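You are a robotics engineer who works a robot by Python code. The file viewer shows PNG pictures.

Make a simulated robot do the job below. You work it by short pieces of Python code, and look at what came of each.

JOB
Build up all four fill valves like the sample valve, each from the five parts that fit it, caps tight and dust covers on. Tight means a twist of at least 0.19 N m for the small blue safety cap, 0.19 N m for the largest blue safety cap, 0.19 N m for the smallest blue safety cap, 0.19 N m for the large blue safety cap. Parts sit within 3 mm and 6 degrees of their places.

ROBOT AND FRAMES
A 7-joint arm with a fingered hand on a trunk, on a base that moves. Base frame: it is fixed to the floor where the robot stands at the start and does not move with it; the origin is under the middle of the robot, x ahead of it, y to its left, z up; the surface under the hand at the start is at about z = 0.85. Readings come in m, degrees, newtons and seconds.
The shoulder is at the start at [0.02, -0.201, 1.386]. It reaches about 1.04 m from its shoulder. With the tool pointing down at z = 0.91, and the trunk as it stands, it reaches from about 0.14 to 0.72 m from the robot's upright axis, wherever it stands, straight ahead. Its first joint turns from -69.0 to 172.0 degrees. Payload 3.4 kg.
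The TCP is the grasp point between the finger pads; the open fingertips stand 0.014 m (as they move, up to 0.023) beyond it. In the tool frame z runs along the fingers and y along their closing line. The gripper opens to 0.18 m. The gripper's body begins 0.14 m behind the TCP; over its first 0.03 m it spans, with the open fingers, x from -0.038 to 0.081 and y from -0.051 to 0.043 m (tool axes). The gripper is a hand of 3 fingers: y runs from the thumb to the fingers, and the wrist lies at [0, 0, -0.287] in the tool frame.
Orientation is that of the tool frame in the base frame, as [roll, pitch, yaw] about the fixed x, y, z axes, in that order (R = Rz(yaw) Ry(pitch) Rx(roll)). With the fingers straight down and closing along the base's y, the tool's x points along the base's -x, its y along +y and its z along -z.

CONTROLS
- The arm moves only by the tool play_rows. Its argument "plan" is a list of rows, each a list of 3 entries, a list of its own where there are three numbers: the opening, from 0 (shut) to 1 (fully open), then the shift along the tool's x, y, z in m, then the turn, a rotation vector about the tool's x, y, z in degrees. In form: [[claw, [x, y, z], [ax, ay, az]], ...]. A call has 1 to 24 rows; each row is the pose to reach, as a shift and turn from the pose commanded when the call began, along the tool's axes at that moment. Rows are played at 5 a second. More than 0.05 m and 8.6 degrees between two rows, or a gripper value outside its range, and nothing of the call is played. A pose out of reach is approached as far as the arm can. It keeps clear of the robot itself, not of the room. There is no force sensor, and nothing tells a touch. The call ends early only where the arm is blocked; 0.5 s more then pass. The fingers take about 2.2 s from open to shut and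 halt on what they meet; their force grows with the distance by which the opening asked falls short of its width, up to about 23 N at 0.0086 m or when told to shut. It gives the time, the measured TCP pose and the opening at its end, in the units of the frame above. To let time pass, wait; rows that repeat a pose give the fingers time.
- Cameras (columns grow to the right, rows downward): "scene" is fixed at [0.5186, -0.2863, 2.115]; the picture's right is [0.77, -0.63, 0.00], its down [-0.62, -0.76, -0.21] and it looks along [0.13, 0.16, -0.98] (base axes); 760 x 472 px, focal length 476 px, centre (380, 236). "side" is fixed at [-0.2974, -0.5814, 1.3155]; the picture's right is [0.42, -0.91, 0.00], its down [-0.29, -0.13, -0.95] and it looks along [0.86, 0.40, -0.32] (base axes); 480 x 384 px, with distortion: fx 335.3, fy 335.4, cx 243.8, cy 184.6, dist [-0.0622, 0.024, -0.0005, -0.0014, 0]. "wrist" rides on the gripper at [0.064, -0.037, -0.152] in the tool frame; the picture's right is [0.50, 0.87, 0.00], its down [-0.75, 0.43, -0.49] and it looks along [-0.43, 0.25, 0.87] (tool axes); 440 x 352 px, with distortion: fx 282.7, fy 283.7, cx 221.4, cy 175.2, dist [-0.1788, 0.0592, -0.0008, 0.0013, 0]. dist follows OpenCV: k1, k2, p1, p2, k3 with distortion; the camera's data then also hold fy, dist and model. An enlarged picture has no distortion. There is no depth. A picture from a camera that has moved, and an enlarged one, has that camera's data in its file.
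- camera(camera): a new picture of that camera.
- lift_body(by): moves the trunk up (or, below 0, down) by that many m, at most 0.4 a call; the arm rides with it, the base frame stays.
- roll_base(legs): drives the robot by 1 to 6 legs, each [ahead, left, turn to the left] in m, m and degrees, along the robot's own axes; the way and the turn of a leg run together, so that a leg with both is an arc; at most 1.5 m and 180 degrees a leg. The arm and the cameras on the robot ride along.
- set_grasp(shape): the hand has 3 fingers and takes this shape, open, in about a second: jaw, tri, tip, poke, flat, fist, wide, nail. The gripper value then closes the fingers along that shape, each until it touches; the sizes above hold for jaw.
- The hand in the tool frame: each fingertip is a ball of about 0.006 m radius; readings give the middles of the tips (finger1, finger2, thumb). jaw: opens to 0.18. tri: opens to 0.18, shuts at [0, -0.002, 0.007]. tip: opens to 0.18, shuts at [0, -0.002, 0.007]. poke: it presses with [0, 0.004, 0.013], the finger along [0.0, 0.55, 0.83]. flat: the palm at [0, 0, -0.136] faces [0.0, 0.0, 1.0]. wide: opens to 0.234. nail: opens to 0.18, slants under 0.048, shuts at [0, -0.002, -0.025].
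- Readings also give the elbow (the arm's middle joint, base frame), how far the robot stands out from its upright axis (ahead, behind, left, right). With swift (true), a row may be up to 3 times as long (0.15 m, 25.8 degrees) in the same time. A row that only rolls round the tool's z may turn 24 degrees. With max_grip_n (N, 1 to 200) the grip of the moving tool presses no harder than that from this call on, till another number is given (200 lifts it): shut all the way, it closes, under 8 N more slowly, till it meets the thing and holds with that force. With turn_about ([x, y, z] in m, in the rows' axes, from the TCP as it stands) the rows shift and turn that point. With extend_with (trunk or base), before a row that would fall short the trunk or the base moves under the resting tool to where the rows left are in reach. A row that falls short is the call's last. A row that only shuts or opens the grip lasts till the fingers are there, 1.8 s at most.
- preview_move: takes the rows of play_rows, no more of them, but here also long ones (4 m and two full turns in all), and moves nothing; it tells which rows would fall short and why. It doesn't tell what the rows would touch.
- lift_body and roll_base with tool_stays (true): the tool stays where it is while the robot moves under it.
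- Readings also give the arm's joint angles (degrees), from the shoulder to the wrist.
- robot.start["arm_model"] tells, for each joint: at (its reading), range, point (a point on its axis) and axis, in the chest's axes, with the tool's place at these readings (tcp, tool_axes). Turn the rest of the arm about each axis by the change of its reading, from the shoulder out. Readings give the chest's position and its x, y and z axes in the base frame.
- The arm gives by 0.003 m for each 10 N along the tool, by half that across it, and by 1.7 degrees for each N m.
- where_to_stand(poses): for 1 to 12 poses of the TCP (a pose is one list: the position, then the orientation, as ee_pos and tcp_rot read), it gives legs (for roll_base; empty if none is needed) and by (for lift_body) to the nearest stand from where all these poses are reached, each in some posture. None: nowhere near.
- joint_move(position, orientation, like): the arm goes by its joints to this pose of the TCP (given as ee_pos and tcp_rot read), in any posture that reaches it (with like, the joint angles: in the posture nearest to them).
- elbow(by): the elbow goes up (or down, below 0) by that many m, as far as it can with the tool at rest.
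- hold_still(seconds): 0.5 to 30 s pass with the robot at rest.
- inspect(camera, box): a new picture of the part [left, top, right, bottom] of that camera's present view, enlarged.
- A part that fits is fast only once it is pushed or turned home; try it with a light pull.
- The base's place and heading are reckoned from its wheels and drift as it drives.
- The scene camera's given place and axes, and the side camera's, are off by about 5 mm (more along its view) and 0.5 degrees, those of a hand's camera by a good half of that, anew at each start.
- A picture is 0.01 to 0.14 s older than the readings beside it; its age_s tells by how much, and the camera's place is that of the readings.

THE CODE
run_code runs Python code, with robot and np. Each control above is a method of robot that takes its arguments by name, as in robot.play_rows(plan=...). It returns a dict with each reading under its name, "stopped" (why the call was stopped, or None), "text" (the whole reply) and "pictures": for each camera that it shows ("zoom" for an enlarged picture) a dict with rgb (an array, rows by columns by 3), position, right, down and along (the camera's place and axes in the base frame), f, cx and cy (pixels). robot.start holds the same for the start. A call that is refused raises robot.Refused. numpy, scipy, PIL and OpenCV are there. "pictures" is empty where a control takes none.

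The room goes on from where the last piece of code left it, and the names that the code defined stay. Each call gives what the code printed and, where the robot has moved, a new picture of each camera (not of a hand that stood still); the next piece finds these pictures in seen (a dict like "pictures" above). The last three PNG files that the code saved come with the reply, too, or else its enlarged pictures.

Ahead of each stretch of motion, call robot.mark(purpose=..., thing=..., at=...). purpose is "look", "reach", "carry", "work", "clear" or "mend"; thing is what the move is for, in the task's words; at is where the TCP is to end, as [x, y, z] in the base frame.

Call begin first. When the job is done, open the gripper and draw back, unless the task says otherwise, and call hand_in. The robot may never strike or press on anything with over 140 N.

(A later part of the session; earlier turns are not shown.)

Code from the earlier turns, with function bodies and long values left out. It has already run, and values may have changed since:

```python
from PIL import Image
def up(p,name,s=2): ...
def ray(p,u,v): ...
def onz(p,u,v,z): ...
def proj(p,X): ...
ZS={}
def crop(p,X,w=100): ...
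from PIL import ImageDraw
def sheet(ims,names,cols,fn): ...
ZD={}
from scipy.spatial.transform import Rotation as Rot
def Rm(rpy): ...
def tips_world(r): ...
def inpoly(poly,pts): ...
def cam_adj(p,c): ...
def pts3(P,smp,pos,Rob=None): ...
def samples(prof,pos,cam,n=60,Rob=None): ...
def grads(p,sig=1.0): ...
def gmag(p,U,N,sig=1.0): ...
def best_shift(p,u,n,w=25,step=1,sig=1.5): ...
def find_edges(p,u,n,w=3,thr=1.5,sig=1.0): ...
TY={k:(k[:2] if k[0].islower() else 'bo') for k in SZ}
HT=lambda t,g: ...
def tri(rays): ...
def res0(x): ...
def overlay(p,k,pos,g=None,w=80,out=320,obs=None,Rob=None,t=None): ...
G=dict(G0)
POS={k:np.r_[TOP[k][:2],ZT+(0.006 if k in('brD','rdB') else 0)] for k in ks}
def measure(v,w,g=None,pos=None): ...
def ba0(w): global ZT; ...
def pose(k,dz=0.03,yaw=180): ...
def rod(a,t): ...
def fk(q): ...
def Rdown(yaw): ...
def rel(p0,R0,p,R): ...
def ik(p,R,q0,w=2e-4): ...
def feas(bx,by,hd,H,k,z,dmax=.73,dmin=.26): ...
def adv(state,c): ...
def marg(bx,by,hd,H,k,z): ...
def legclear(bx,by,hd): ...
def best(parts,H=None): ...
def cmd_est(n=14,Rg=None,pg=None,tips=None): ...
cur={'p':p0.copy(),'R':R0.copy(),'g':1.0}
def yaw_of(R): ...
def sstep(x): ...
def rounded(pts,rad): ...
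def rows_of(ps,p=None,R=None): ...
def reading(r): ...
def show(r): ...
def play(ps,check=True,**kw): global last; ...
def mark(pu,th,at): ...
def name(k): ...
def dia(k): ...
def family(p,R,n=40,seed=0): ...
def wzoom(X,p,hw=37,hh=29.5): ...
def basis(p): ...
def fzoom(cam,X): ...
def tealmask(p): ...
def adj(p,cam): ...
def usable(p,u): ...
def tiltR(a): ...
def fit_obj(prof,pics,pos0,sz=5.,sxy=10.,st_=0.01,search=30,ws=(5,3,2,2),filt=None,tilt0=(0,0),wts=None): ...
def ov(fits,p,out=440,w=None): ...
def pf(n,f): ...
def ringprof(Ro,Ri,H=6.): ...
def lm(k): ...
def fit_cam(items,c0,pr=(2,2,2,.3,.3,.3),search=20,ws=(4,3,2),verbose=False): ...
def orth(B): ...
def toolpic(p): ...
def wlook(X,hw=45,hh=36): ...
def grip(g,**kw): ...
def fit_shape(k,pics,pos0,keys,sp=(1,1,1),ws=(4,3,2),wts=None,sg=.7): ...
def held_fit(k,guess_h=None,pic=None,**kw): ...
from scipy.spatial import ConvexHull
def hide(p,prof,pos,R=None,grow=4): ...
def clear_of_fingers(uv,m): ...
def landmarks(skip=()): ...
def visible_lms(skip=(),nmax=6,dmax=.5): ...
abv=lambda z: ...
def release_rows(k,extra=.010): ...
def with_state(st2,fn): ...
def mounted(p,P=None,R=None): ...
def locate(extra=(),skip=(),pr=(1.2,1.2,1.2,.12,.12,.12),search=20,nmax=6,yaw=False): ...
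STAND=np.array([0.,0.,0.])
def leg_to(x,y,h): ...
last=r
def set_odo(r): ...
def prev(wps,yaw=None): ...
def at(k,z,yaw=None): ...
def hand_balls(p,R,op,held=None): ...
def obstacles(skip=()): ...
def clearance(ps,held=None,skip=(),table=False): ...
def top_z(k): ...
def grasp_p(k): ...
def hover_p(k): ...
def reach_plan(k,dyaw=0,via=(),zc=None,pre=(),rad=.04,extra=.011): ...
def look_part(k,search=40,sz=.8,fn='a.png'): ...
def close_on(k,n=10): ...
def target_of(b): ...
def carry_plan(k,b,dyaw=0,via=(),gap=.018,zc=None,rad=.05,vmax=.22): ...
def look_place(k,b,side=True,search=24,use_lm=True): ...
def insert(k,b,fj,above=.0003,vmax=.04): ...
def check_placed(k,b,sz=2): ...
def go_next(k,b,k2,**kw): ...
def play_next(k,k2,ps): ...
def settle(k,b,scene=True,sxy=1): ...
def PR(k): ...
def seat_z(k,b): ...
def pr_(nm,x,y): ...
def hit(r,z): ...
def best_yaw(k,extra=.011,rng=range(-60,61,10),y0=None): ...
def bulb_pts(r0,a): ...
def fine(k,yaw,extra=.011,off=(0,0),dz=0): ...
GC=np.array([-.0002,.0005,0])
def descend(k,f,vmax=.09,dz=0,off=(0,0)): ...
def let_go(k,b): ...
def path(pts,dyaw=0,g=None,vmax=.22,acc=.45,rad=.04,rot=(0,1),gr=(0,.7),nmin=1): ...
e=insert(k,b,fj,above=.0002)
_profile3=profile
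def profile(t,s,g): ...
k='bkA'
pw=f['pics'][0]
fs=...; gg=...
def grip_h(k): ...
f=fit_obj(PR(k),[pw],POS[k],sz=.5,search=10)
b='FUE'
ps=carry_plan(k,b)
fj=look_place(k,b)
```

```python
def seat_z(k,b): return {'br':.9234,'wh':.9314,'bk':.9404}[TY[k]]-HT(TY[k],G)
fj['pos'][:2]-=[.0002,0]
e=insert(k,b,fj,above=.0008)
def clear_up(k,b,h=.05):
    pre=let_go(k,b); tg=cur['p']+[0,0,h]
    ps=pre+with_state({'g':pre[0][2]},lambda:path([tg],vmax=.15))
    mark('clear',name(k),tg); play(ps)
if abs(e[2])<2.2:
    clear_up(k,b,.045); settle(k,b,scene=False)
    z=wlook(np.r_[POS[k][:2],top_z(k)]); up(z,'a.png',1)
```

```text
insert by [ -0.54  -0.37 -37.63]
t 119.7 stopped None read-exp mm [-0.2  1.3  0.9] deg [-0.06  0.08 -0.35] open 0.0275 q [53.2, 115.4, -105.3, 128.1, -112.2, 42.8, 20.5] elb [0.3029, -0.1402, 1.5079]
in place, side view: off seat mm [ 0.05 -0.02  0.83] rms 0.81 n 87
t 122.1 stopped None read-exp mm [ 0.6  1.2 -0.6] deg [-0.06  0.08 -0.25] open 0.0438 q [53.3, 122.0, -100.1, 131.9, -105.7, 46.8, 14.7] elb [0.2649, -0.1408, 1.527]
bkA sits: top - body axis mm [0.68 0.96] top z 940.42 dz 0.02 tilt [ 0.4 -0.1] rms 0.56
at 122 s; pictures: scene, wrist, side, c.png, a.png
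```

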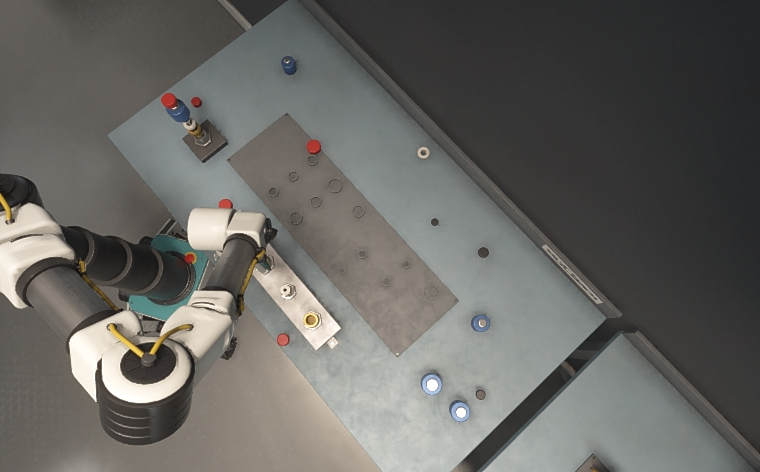

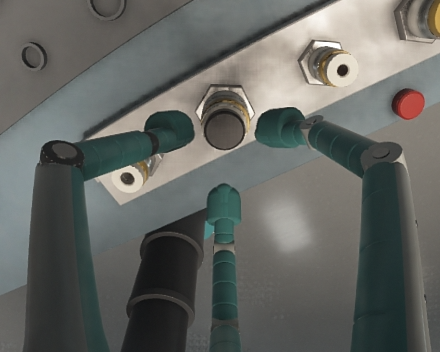

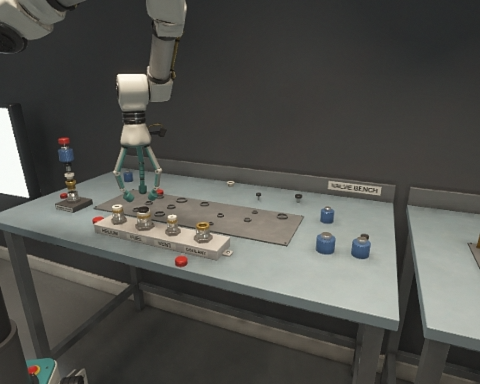

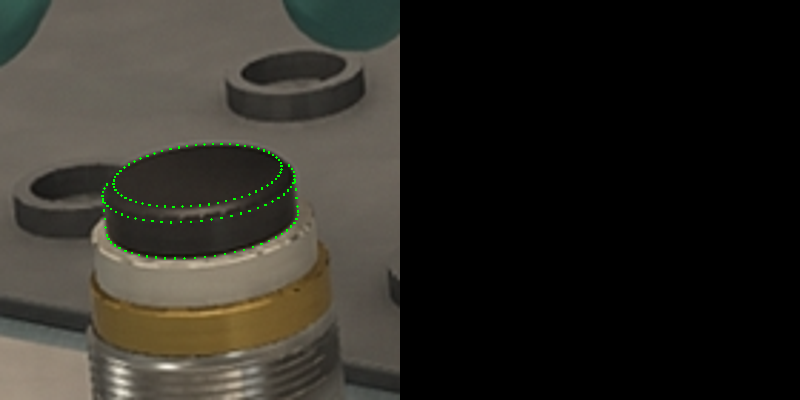

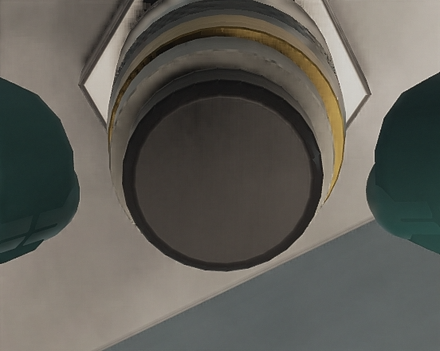

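```python
def ride(x,y,h,thing):
    """drive with the arm riding along; the hand's pose is then taken from the readings and landmarks"""
    global last
    leg=leg_to(x,y,h); dh=h-STAND[2]; Rz=Rot.from_euler('z',dh,degrees=True).as_matrix()
    pn=Rz@(cur['p']-np.r_[STAND[:2],0])+np.r_[x,y,0]; print('leg',np.round(leg,3),'hand to',pn.round(3))
    mark('reach',thing,pn); r=robot.roll_base(legs=[leg]); last=r
    p,R=reading(r); cur['p']=np.r_[p[:2],cur['p'][2]]; cur['R']=Rdown(yaw_of(R)+.2); cur['dR']=np.eye(3); show(r); print(r['robot x, y, heading'],'vs plan',((p-pn)*1000).round(1))
    return r
print(legclear(np.array(.135),np.array(.31),np.array(50.)))
r=ride(.135,.31,50,name('whB'))
ims=locate(pr=(6,6,1,.12,.12,1),yaw=True,search=60); sheet(ims,['']*len(ims),6,'b.png')
```

```text
0.05289195524040302
leg [ 0.02  -0.101 15.052] hand to [0.554 0.103 0.988]
t 124.0 stopped None read-exp mm [ 0.   0.  -1.1] deg [ 0.19  0.23 -0.2 ] open 0.0438 q [53.2, 122.1, -100.2, 131.6, -105.2, 46.4, 13.9] elb [0.4785, -0.1259, 1.5257]
[0.1387, 0.3154, 51.2] vs plan [ 4.7  2.7 -1.1]
[1.0, 0.8, 0.9, 1.0, 1.0, 1.0]
landmarks ['r4', 'bkA', 'r1', 'r0', 'r7', 'r8'] hand shift mm [-1.8  -3.41 -1.21] deg [ 0.04  0.07 -0.24]
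at 124 s; pictures: scene, wrist, side, b.png
```

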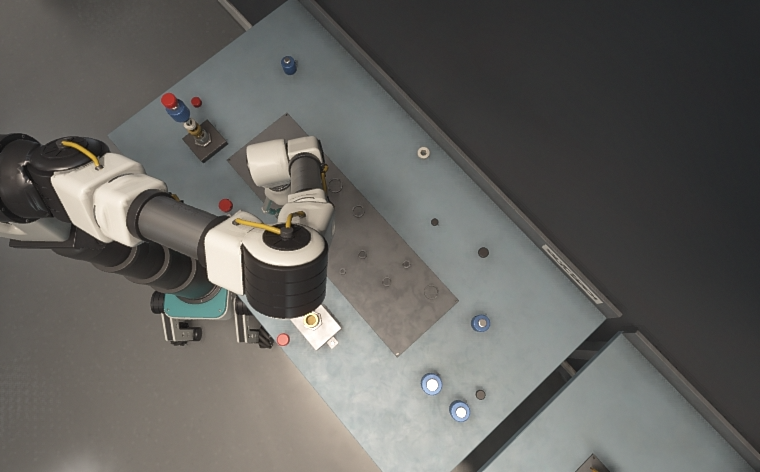

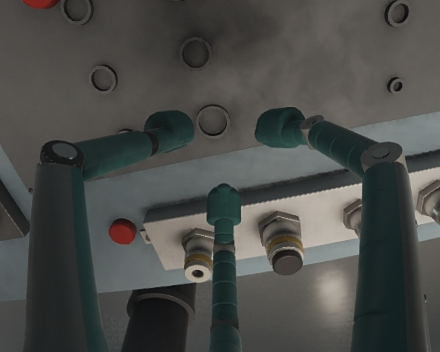

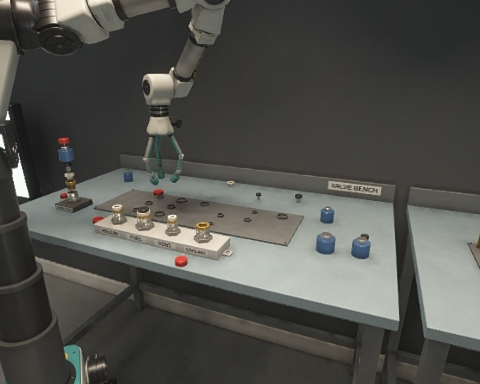

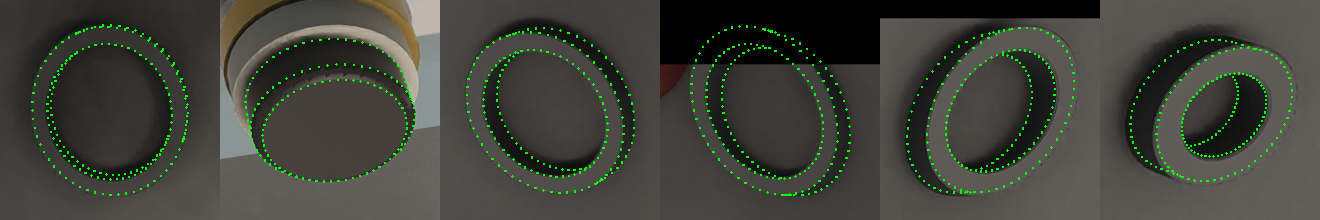

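```python
set_odo(last)
k='whB'; ps=reach_plan(k,dyaw=218-yaw_of(cur['R'])%360,zc=cur['p'][2]-.004)
ps=path([np.r_[hover_p(k)[:2],hover_p(k)[2]+.045],hover_p(k)],dyaw=218-yaw_of(cur['R'])%360,g=(dia(k)+.011)/.18,rot=(0,.85),vmax=.17)
print(len(ps),clearance(ps),fine(k,218))
print(prev([at(k,.93,218),at(k,.87),at(k,.96),at('COO',.975,270),at('COO',.935)]))
mark('reach',name(k),ps[-1][0]); play(ps); f=look_part(k)
```

```text
stand [ 0.137  0.311 50.51 ] odo [-0.0056  0.0015  0.    ] -1.09
19 (np.float64(0.005221057001421017), 'wall 5 splash 12 whB 19') table 3.4 whB 5.6 splash 16.1 bkB 157.0
every row is in reach
t 129.1 stopped None read-exp mm [-2.1 -1.7  0.9] deg [-0.06  0.08 -0.09] open 0.0438 q [52.3, 85.7, -99.0, 49.5, -57.9, 54.1, 55.8] elb [0.6289, -0.0033, 1.3838]
whB seen - mapped mm [2.21 1.75 0.75] rms 0.69 n 287
at 129 s; pictures: scene, wrist, side, a.png
```

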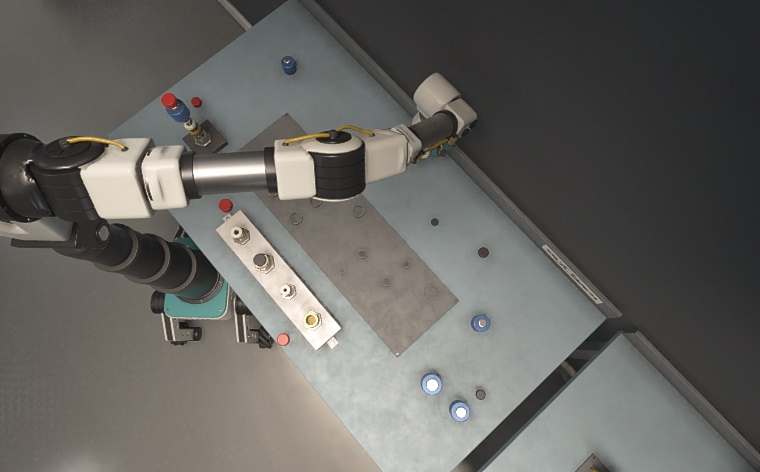

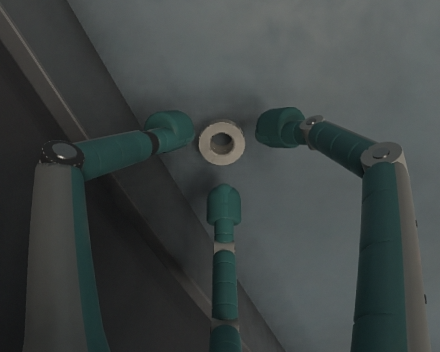

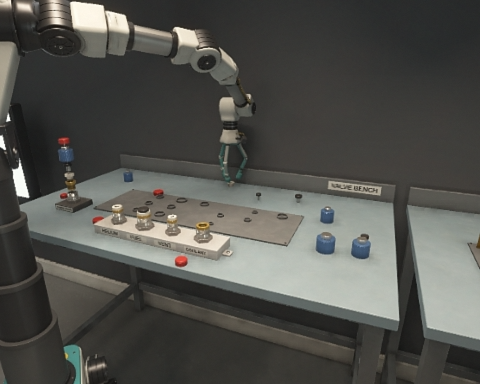

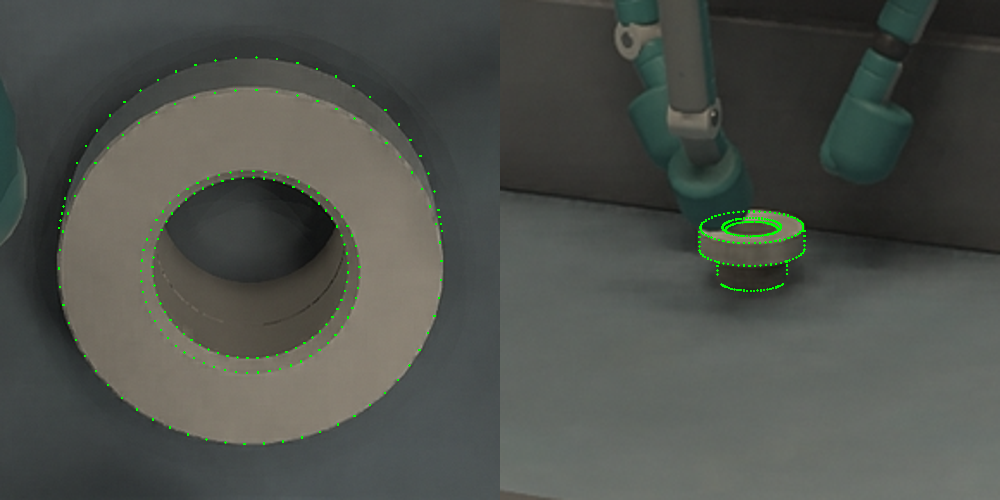

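```python
G['whRf']+=.03
f=fit_obj(PR(k),[f['pics'][0]],POS[k],sz=.4,search=40); print((f['pos']-POS[k])*1000,f['rms'])
descend(k,f,vmax=.07); close_on(k,8); b='COO'
ps=carry_plan(k,b,dyaw=-28); mark('carry',name(k),ps[-1][0]); play(ps); fj=look_place(k,b)
```

```text
[2.23643474 1.83091299 0.53928488] 0.7065342718203418
clear table 3.4 whB 5.6 splash 16.1 bkB 157.0
t 130.6 stopped None read-exp mm [ 0.9  1.  -0.5] deg [-0.06  0.08 -0.09] open 0.0438 q [53.3, 82.0, -105.8, 45.2, -51.2, 51.6, 52.4] elb [0.6382, 0.0155, 1.3691]
at the grasp: seen - expected [-0.96  0.25  0.35] rms 0.71 n 280
t 132.0 stopped None read-exp mm [ 1.   0.9 -0.7] deg [-0.06  0.08 -0.09] open 0.0299 q [53.3, 82.0, -105.8, 45.1, -51.2, 51.6, 52.3] elb [0.6362, 0.0135, 1.3672]
tips [[0.0195, 0.0093, 0.0068], [-0.0172, 0.0099, 0.0066], [-0.0005, -0.0184, 0.0058]]
17 rows; clear wall 5 splash 14 COO 18
t 136.1 stopped None read-exp mm [-2.2  0.9  3. ] deg [ 0.16  0.23 -0.19] open 0.0285 q [50.8, 145.7, -142.7, 117.9, -69.0, 11.6, 66.9] elb [0.3312, -0.1403, 1.6038]
held top in tool [0.93 1.87 3.87] tilt [ 0.34 -1.68] rms 0.59 n 265
[0.8, 0.8, 0.9, 0.9, 1.0, 0.8, 1.2]
landmarks ['whD', 'rdD', 'r8', 'r7', 'r5', 'r6'] hand shift mm [-1.51  0.51  1.78] deg [ 0.31  0.41 -0.01]
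wrist only: bottom [-2.51  1.88 20.26] top [-2.9   1.68 37.96]
side only: bottom [-2.73  1.99 20.49] top [-2.93  1.91 38.19] rms 0.42 n 217
joint: bottom [-2.73  1.71 20.57] top [-3.    1.6  38.27] tilt [ 0.38 -0.89] rms 0.55
at 136 s; pictures: scene, wrist, side, a.png, b.png
```

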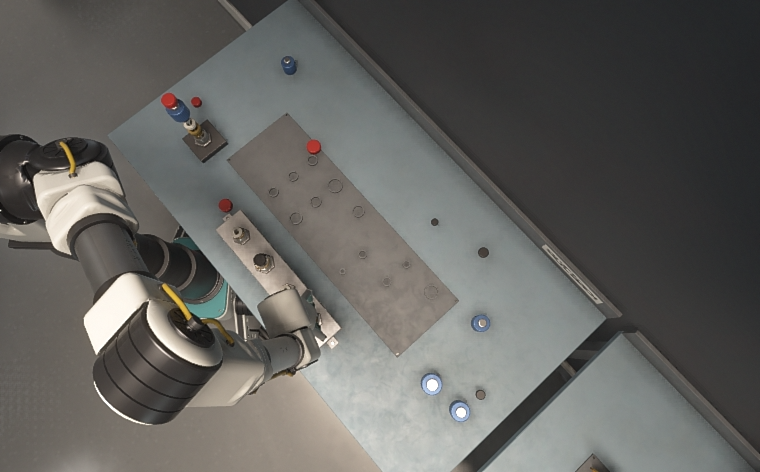

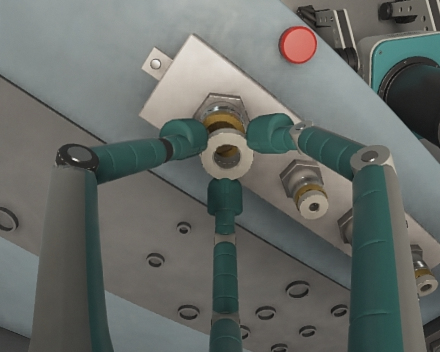

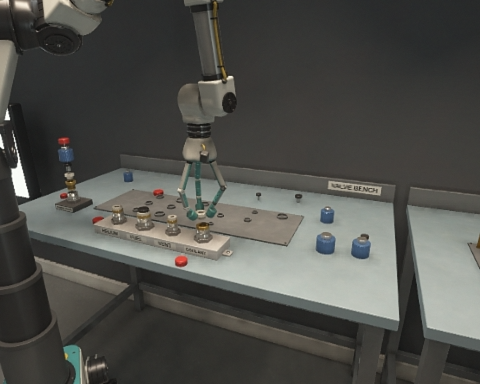

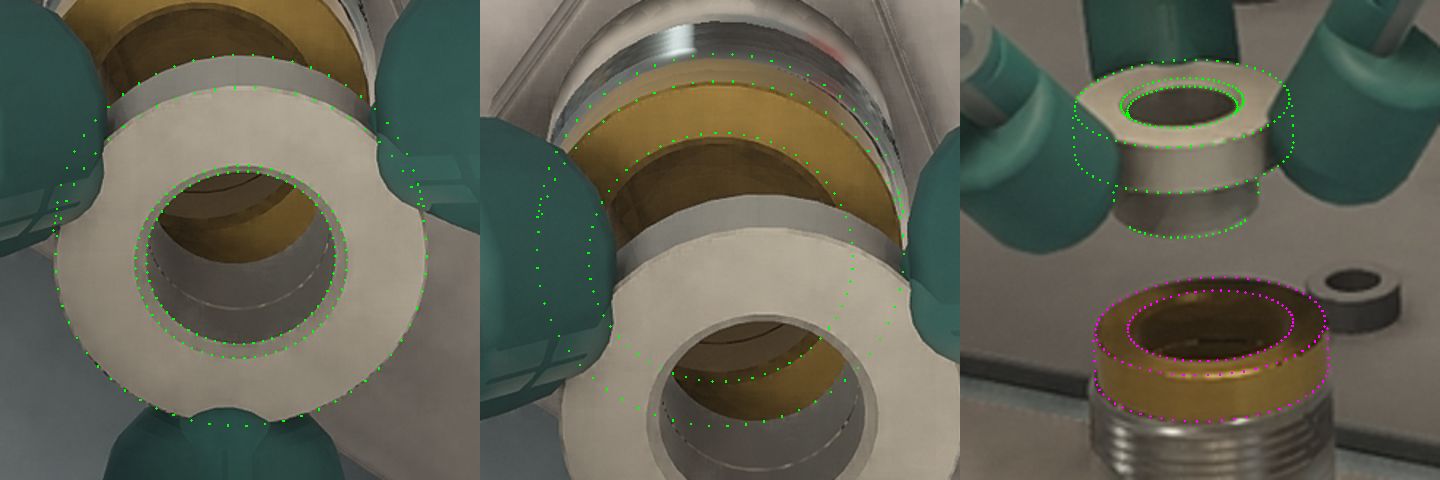

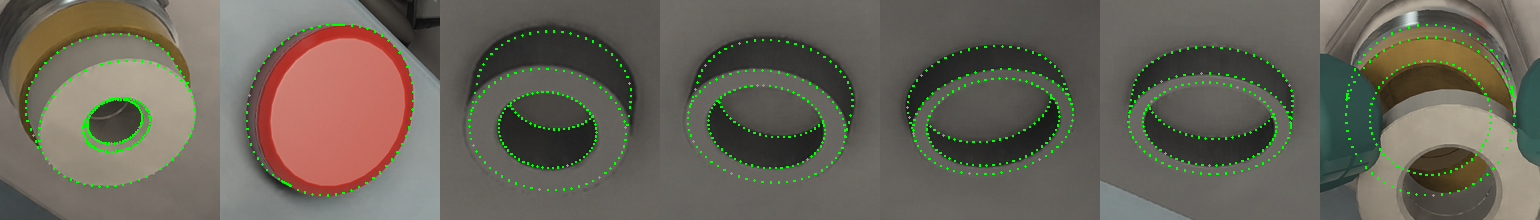

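```python
e=insert(k,b,fj,above=.0003)
if abs(e[2])<2:
    ps=go_next(k,b,'bkB',extra=.012); play_next(k,'bkB',ps); f=look_part('bkB'); settle(k,b)
```

```text
insert by [  2.81  -1.68 -30.2 ]
t 138.4 stopped None read-exp mm [0.3 1.5 0.8] deg [ 0.23  0.45 -0.19] open 0.0284 q [52.9, 139.7, -146.3, 114.9, -69.4, 7.5, 69.8] elb [0.3587, -0.1496, 1.5782]
in place, side view: off seat mm [-0.06  0.39  0.75] rms 0.42 n 162
14 rows; clear bkB 19 manifold 36 VEN 53 | own stack COO 3 bkB 19 manifold 36
t 139.6 stopped None read-exp mm [ 1.3  1.6 -0.4] deg [ 0.26  0.25 -0.09] open 0.046 q [53.1, 139.7, -146.4, 114.8, -69.4, 7.5, 69.7] elb [0.3587, -0.1489, 1.5771]
t 142.9 stopped None read-exp mm [ 3.1  0.4 -1. ] deg [0.16 0.23 0.01] open 0.0326 q [55.1, 102.2, -121.9, 61.0, -36.5, 42.6, 61.8] elb [0.5677, -0.0798, 1.4446]
bkB seen - mapped mm [-3.84  0.29  2.46] rms 0.55 n 222
whB sits: top - body axis mm [1.02 0.88] top z 931.31 dz -0.09 tilt [ 0.2 -0.2] rms 0.58
at 143 s; pictures: scene, wrist, side, a.png, c.png
```

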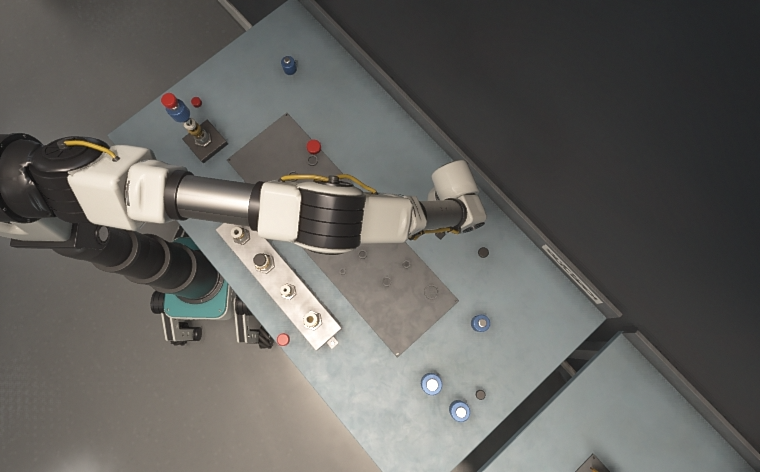

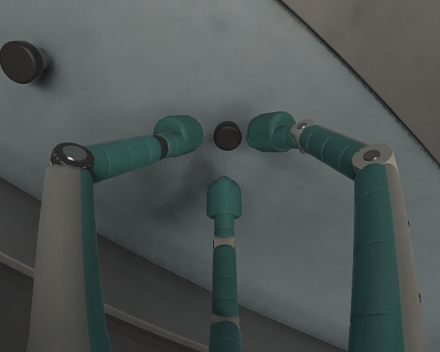

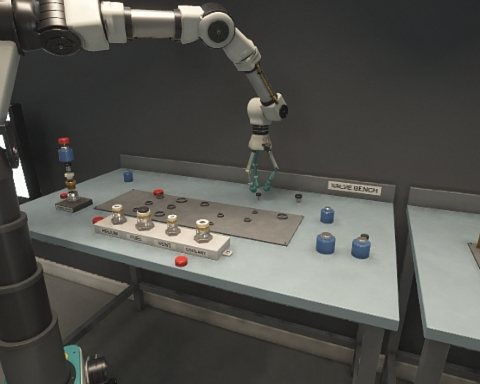

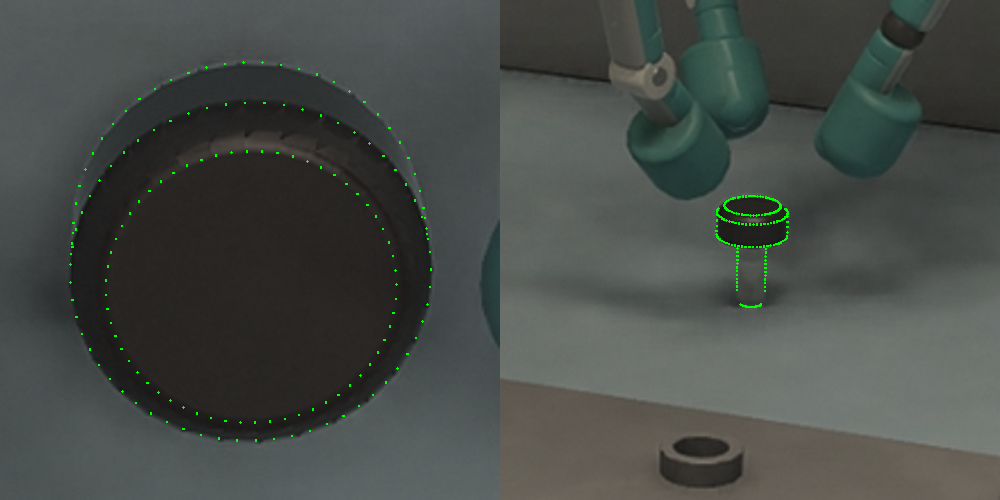

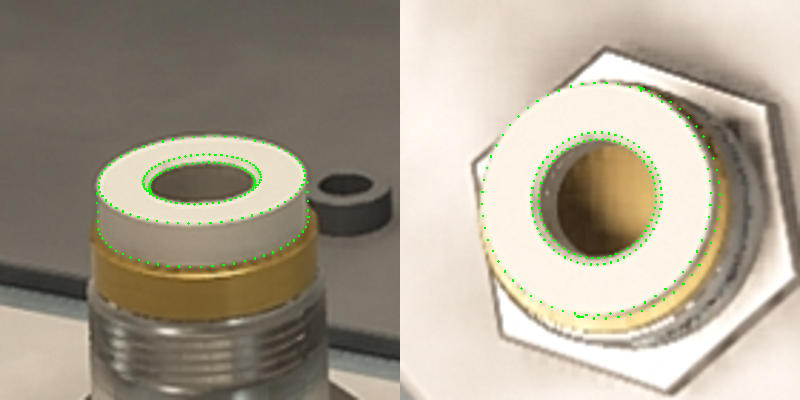

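```python
k='bkB'; pw=f['pics'][0]; c0=dict(cur)
ims=locate(extra=[(pw,PR(k),POS[k])],skip=[k],pr=(4,4,2,.25,.25,.2),search=40); sheet(ims,['']*len(ims),7,'b.png')
def bulbs_on_side(fn='c.png',r0=None):
    zd=adj(fzoom('side',cur['p']+[0,0,-.01]),'side'); r0=r0 or last['opening']/2+.006
    im=Image.fromarray(zd['rgb']).resize((1920,1536),Image.BICUBIC); d=ImageDraw.Draw(im)
    for a in (30,150,270):
        u=proj(zd,bulb_pts(r0,a)@cur['R'].T+cur['p']+cur['R']@GC)*4; h=u[ConvexHull(u).vertices]
        d.line([tuple(x) for x in np.r_[h,h[:1]]],fill=(255,0,0))
    im.crop((560,480,1360,1030)).save(fn)
bulbs_on_side()
f=fit_obj(PR(k),[mounted(pw)],POS[k],sz=.1,search=10); print((f['pos']-POS[k])*1000,f['rms'])
```

```text
[0.7, 0.8]
landmarks ['bkC'] hand shift mm [ 4.03 -0.46 -2.56] deg [0.33 0.33 0.06]
[ 0.00148872 -0.00924001  0.00211928] 0.5486612625901559
at 143 s; pictures: b.png, c.png
```

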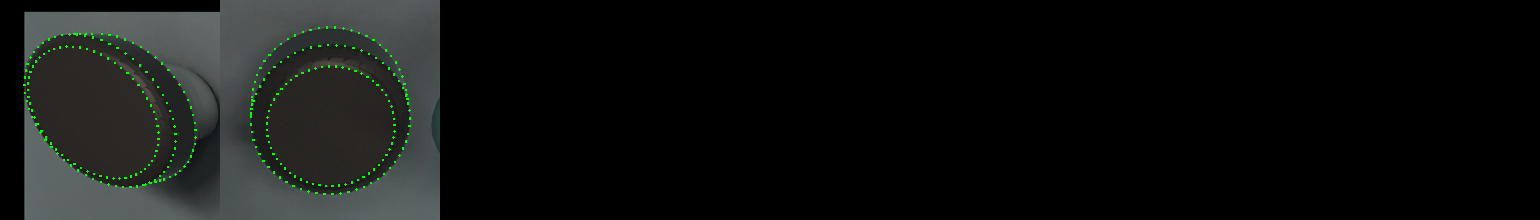

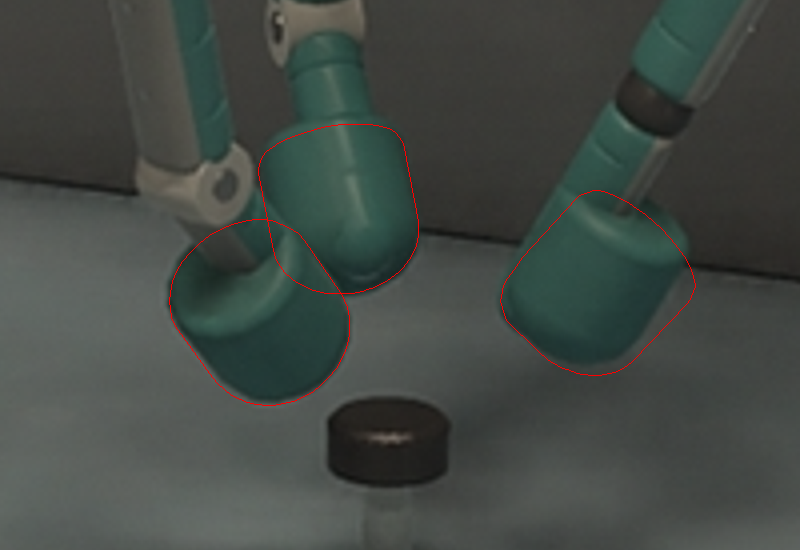

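```python
f=descend(k,f,vmax=.06); print('tool',(cur['dR']@cur['R']).T@(f['top']-cur['p'])*1000)
ov([f],f['pics'][0],700,w=200).save('a.png'); bulbs_on_side()
```

```text
clear bkB 6.2 table 13.2 mat 72.6 r9 88.3
t 144.9 stopped None read-exp mm [-3.   1.1  1.4] deg [0.16 0.23 0.01] open 0.0326 q [55.5, 99.9, -127.1, 60.9, -30.8, 39.1, 58.7] elb [0.5737, -0.0728, 1.4369]
at the grasp: seen - expected [ 2.8  -0.62 -0.27] rms 0.60 n 212
Traceback (most recent call last):
  File "code64", line 1, in <module>
    f=descend(k,f,vmax=.06); print('tool',(cur['dR']@cur['R']).T@(f['top']-cur['p'])*1000)
  File "code50", line 17, in descend
    ov([f],pw,600).save('a.png'); raise RuntimeError('part not as expected')
                                  ^^^^^^^^^^^^^^^^^^^^^^^^^^^^^^^^^^^^^^^^^^
RuntimeError: part not as expected
at 145 s; pictures: scene, wrist, side, a.png
```

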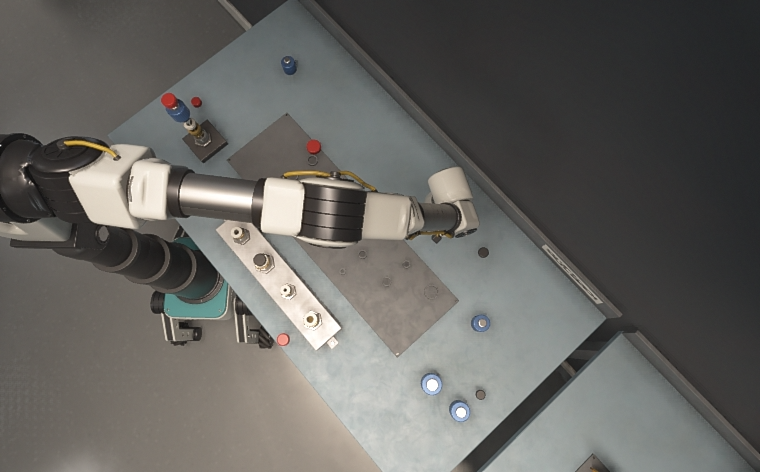

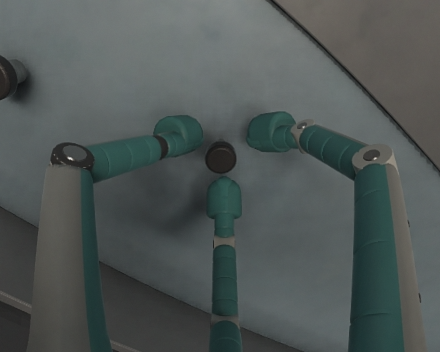

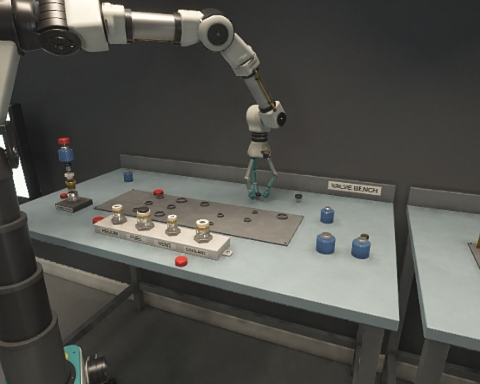

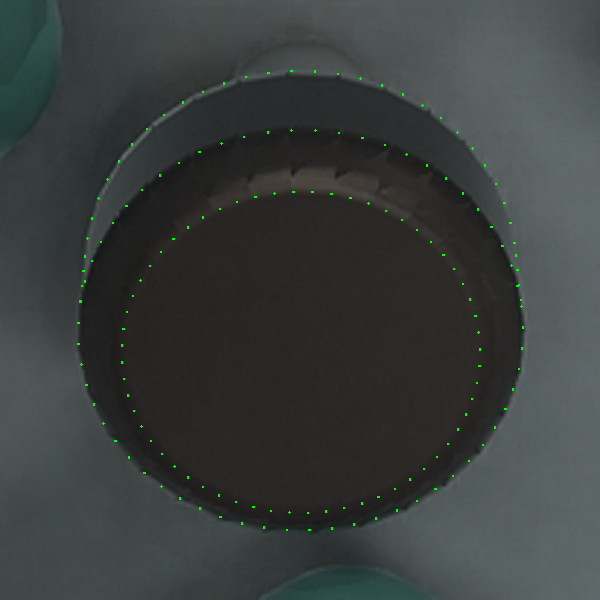

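```python
def recentre(k,dz=0,tol=.9):
    big=60 if TY[k]=='bl' else 45
    for i in range(3):
        pw=wlook(np.r_[POS[k][:2],top_z(k)-.008],big,big*.8)
        f=fit_obj(PR(k),[pw],POS[k],sz=.5,search=40); cur['p']=cur['p']-(f['pos']-POS[k])
        gp=grasp_p(k)-cur['R']@GC+[0,0,dz]; e=(gp-cur['p'])*1000; print('to go',e.round(2),'rms %.2f'%f['rms'])
        if np.hypot(*e[:2])<tol and abs(e[2])<1.2: return f
        mark('reach',name(k),gp); play(path([gp],nmin=2),check=False)
    raise RuntimeError('not centred')
f=recentre(k)
close_on(k,6)
fh=fit_obj(PR(k),[wlook(np.r_[POS[k][:2],top_z(k)-.008]),adj(fzoom('side',POS[k]+[0,0,.015]),'side')],POS[k],sz=1,sxy=2,st_=3,search=10); pf('held',fh); print((fh['pos']-POS[k])*1000)
sheet([ov([fh],p,500) for p in fh['pics']],['',''],2,'a.png')
```

```text
to go [ 2.77 -0.64 -0.19] rms 0.59
t 145.8 stopped None read-exp mm [-0.3  1.2  0.7] deg [0.16 0.23 0.01] open 0.0326 q [53.0, 98.9, -126.4, 60.2, -27.8, 38.7, 57.1] elb [0.5778, -0.0679, 1.4368]
to go [ 0.13  0.07 -0.52] rms 0.59
t 147.2 stopped None read-exp mm [-0.3  1.3 -0. ] deg [0.16 0.23 0.01] open 0.0162 q [53.0, 98.9, -126.4, 60.2, -27.8, 38.6, 57.1] elb [0.5778, -0.0679, 1.4368]
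tips [[0.013, 0.0069, 0.0072], [-0.0131, 0.0076, 0.0069], [-0.0001, -0.0118, 0.0069]]
held pos [ 823.5  -130.17  849.64] tilt [-2.84 -3.16] rms 0.55 n 205
[0.50880487 0.64986659 0.02969798]
at 147 s; pictures: scene, wrist, side, a.png
```

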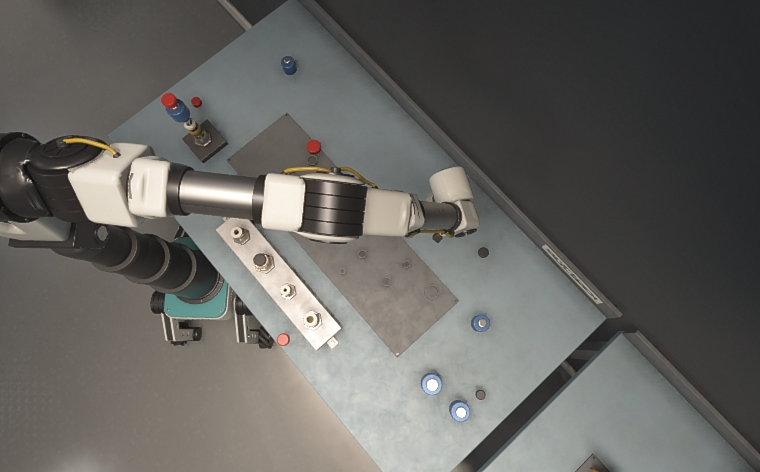

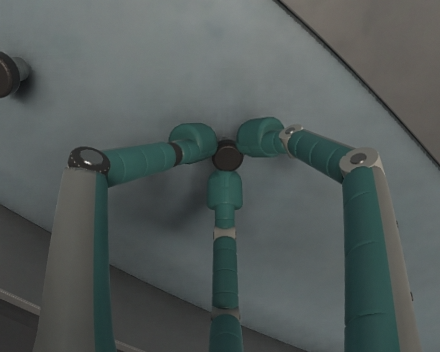

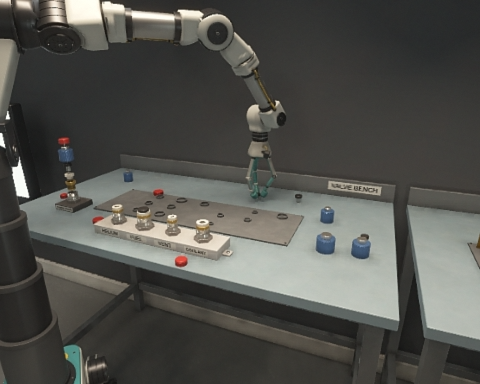

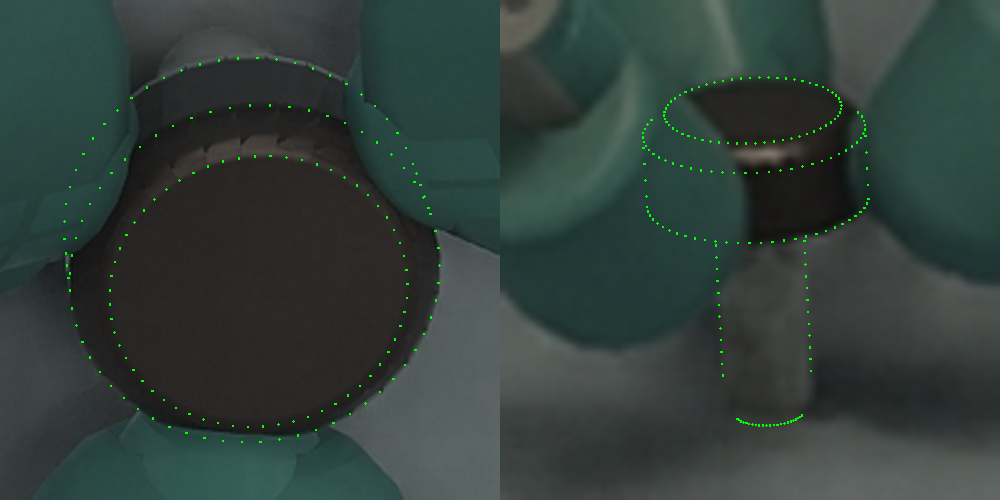

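```python
TILT=-np.radians([*fh['tilt'],0])*.9; b='VEN'
ps=carry_plan(k,b,gap=.014); mark('carry',name(k),ps[-1][0]); play(ps); fj=look_place(k,b)
```

```text
15 rows; clear VEN 14 COO 52 FUE 59
t 150.8 stopped None read-exp mm [-1.5  0.8  2.1] deg [ 0.34  0.31 -0.07] open 0.0173 q [27.8, 129.9, -133.0, 130.6, -67.8, -5.8, 81.5] elb [0.4681, -0.0906, 1.6195]
held top in tool [0.68 2.76 2.8 ] tilt [0.29 0.13] rms 0.52 n 131
[0.9, 0.8, 1.0, 0.8, 0.9, 1.1, 0.8]
landmarks ['whB', 'bkA', 'r10', 'r6', 'r2', 'r3'] hand shift mm [-0.16  0.35  2.17] deg [0.32 0.41 0.03]
wrist only: bottom [-1.79  2.85 16.17] top [-1.59  2.57 45.37]
side only: bottom [-1.71  3.52 15.98] top [-1.71  2.76 45.17] rms 0.56 n 93
joint: bottom [-2.01  3.29 16.02] top [-1.51  2.59 45.21] tilt [1.38 0.97] rms 0.60
at 151 s; pictures: scene, wrist, side, a.png, b.png
```

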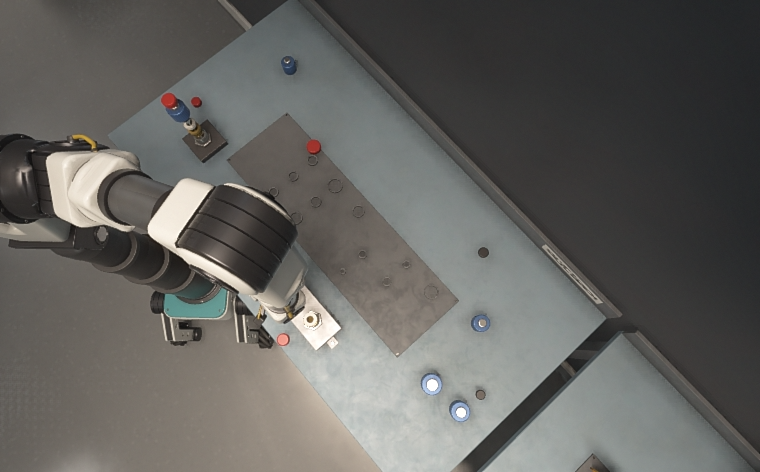

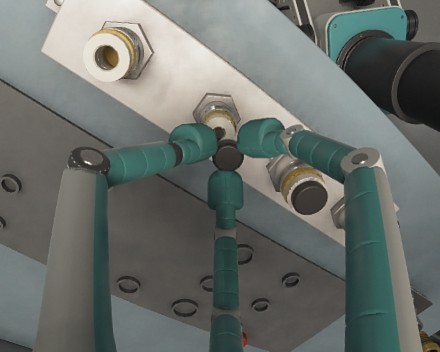

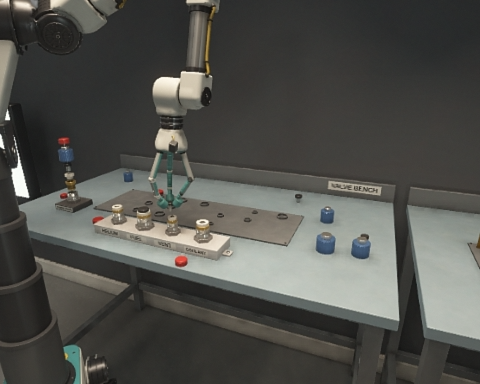

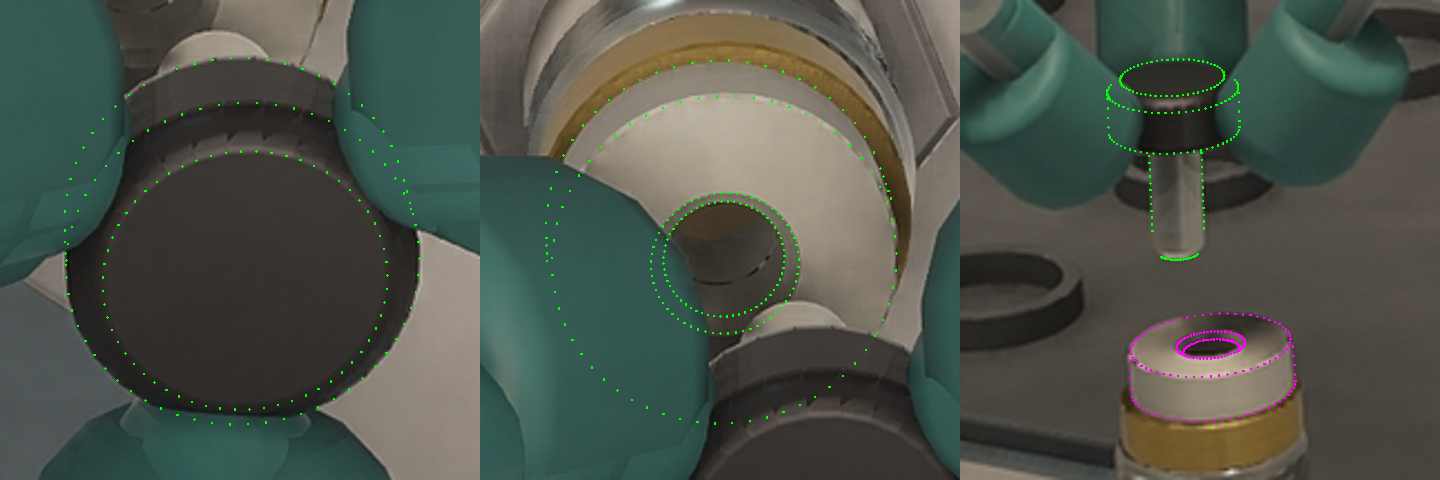

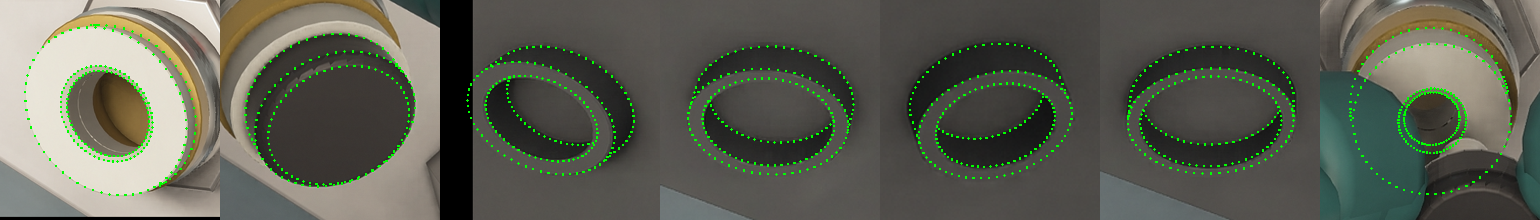

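```python
_profile4=profile
def profile(t,s,g):
    P,c,l=_profile4(t,s,g)
    if t=='bk': c=[1,-2,4,5,6]
    return P,c,l
G['bkRs']=3.8
fj=fit_obj(PR(k),fj['pics'],fj['pos'],sz=1,sxy=1,st_=2,search=0,tilt0=fj['tilt']); T=np.r_[POS[target_of(b)][:2],top_z(target_of(b))]
print((fj['pos']-T)*1000,(fj['top']-T)*1000,fj['tilt'])
def approach(k,b,fj,gap=.003):
    t=target_of(b); mid=fj['pos']*.8+fj['top']*.2
    d=np.r_[POS[t][:2]-mid[:2],top_z(t)+gap-fj['pos'][2]]; tg=cur['p']+d
    mark('carry',name(k),tg); play(path([np.r_[tg[:2],cur['p'][2]+d[2]*.6],tg],rad=.003,vmax=.04,acc=.12))
approach(k,b,fj); fj=look_place(k,b,search=12)
```

```text
[-2.21725762  3.0211905  16.06474173] [-1.51959247  2.58000891 45.25227822] [0.86581843 1.36916715]
t 152.7 stopped None read-exp mm [ 1.   1.4 -0.5] deg [ 0.33  0.31 -0.13] open 0.0173 q [27.9, 126.8, -133.4, 128.9, -66.5, -7.5, 81.5] elb [0.4803, -0.092, 1.6041]
held top in tool [0.47 2.93 2.77] tilt [0.18 0.99] rms 0.56 n 172
[0.9, 0.8, 0.9, 1.0, 1.1, 0.8, 0.8]
landmarks ['whB', 'bkA', 'r6', 'r2', 'r3', 'r1'] hand shift mm [ 1.67  1.2  -1.3 ] deg [0.33 0.49 0.01]
wrist only: bottom [1.6  1.28 1.87] top [ 2.34  1.03 31.06]
side only: bottom [2.06 2.   1.51] top [ 2.18  1.25 30.7 ] rms 0.56 n 100
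joint: bottom [1.64 1.39 1.62] top [ 2.41  1.12 30.81] tilt [0.54 1.51] rms 0.67
at 153 s; pictures: scene, wrist, side, a.png, b.png
```

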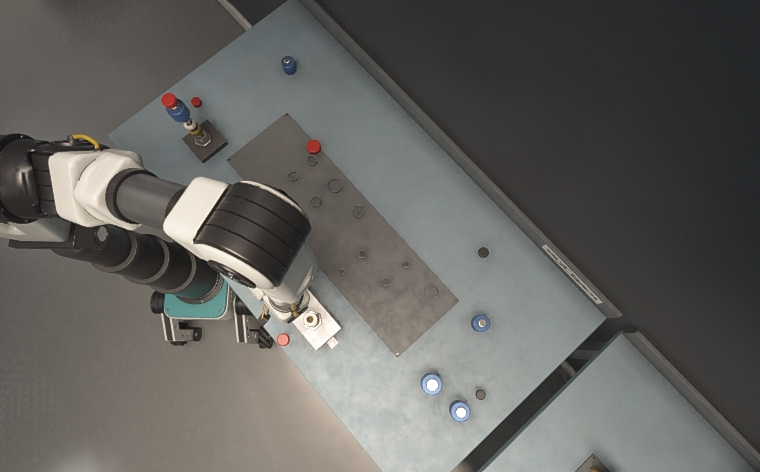

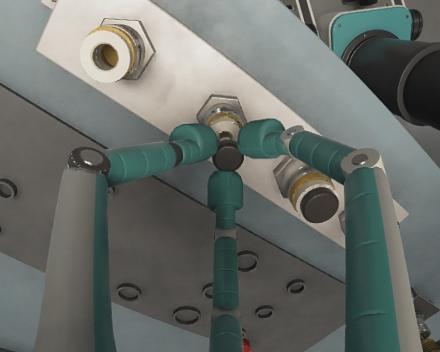

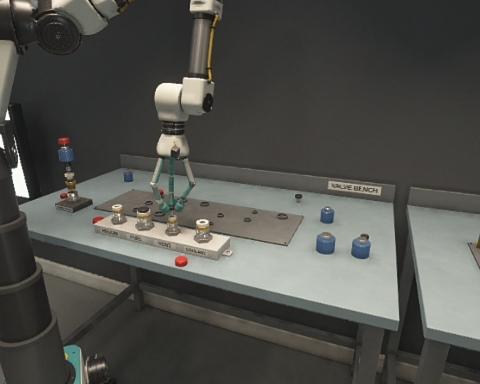

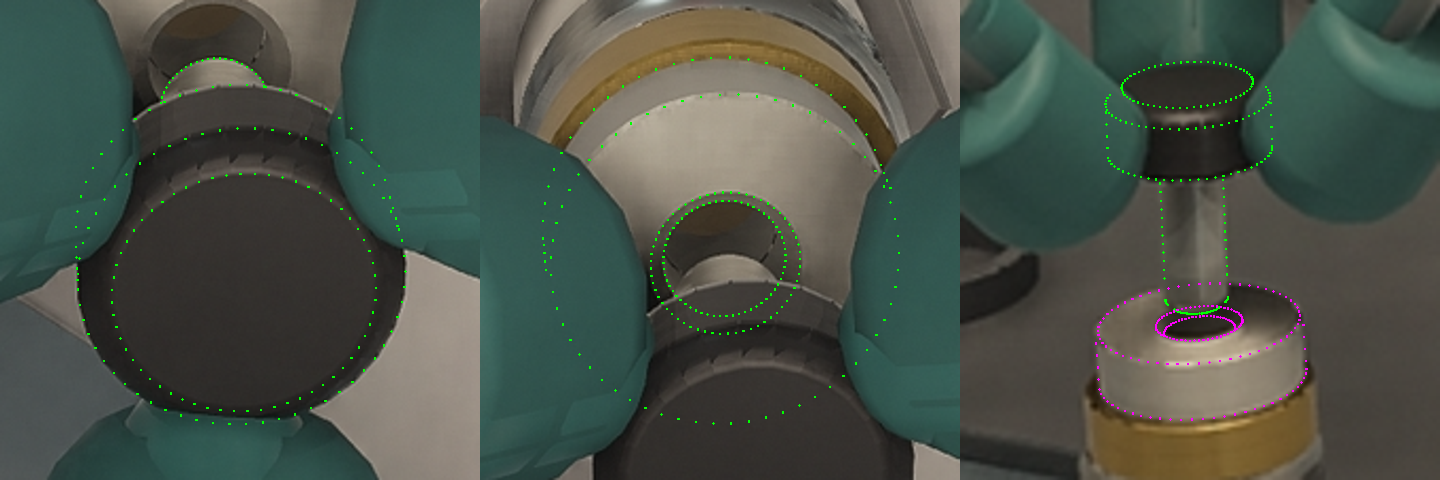

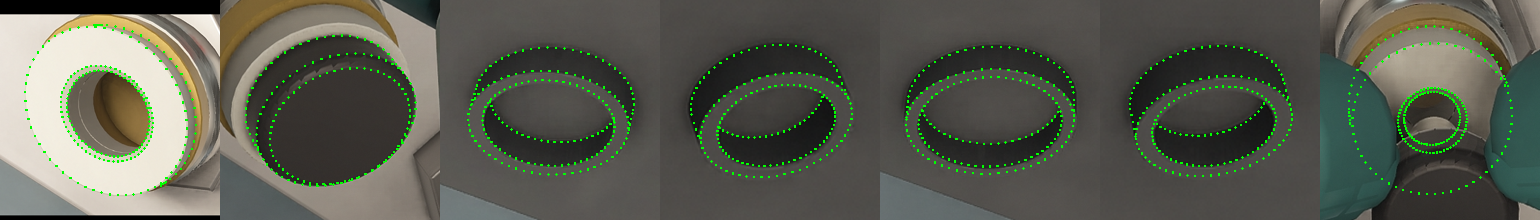

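```python
approach(k,b,fj,gap=.0008); fj=look_place(k,b,search=12)
```

```text
t 153.5 stopped None read-exp mm [ 0.1 -0.1  1.2] deg [ 0.33  0.32 -0.19] open 0.0173 q [28.6, 127.0, -134.1, 128.7, -66.9, -7.3, 81.5] elb [0.479, -0.0962, 1.6032]
held top in tool [0.47 2.94 2.78] tilt [0.22 0.98] rms 0.59 n 177
[0.9, 0.8, 0.9, 1.0, 1.1, 0.9, 0.7]
landmarks ['whB', 'bkA', 'r6', 'r2', 'r3', 'r1'] hand shift mm [ 0.35 -0.6   0.43] deg [ 0.31  0.46 -0.08]
wrist only: bottom [ 0.16 -0.62  1.46] top [ 0.91 -0.9  30.65]
side only: bottom [0.99 0.2  1.37] top [ 0.88 -0.87 30.55] rms 0.41 n 97
joint: bottom [ 0.14 -0.66  1.6 ] top [ 0.87 -0.96 30.79] tilt [0.58 1.43] rms 0.68
at 153 s; pictures: scene, wrist, side, a.png, b.png
```

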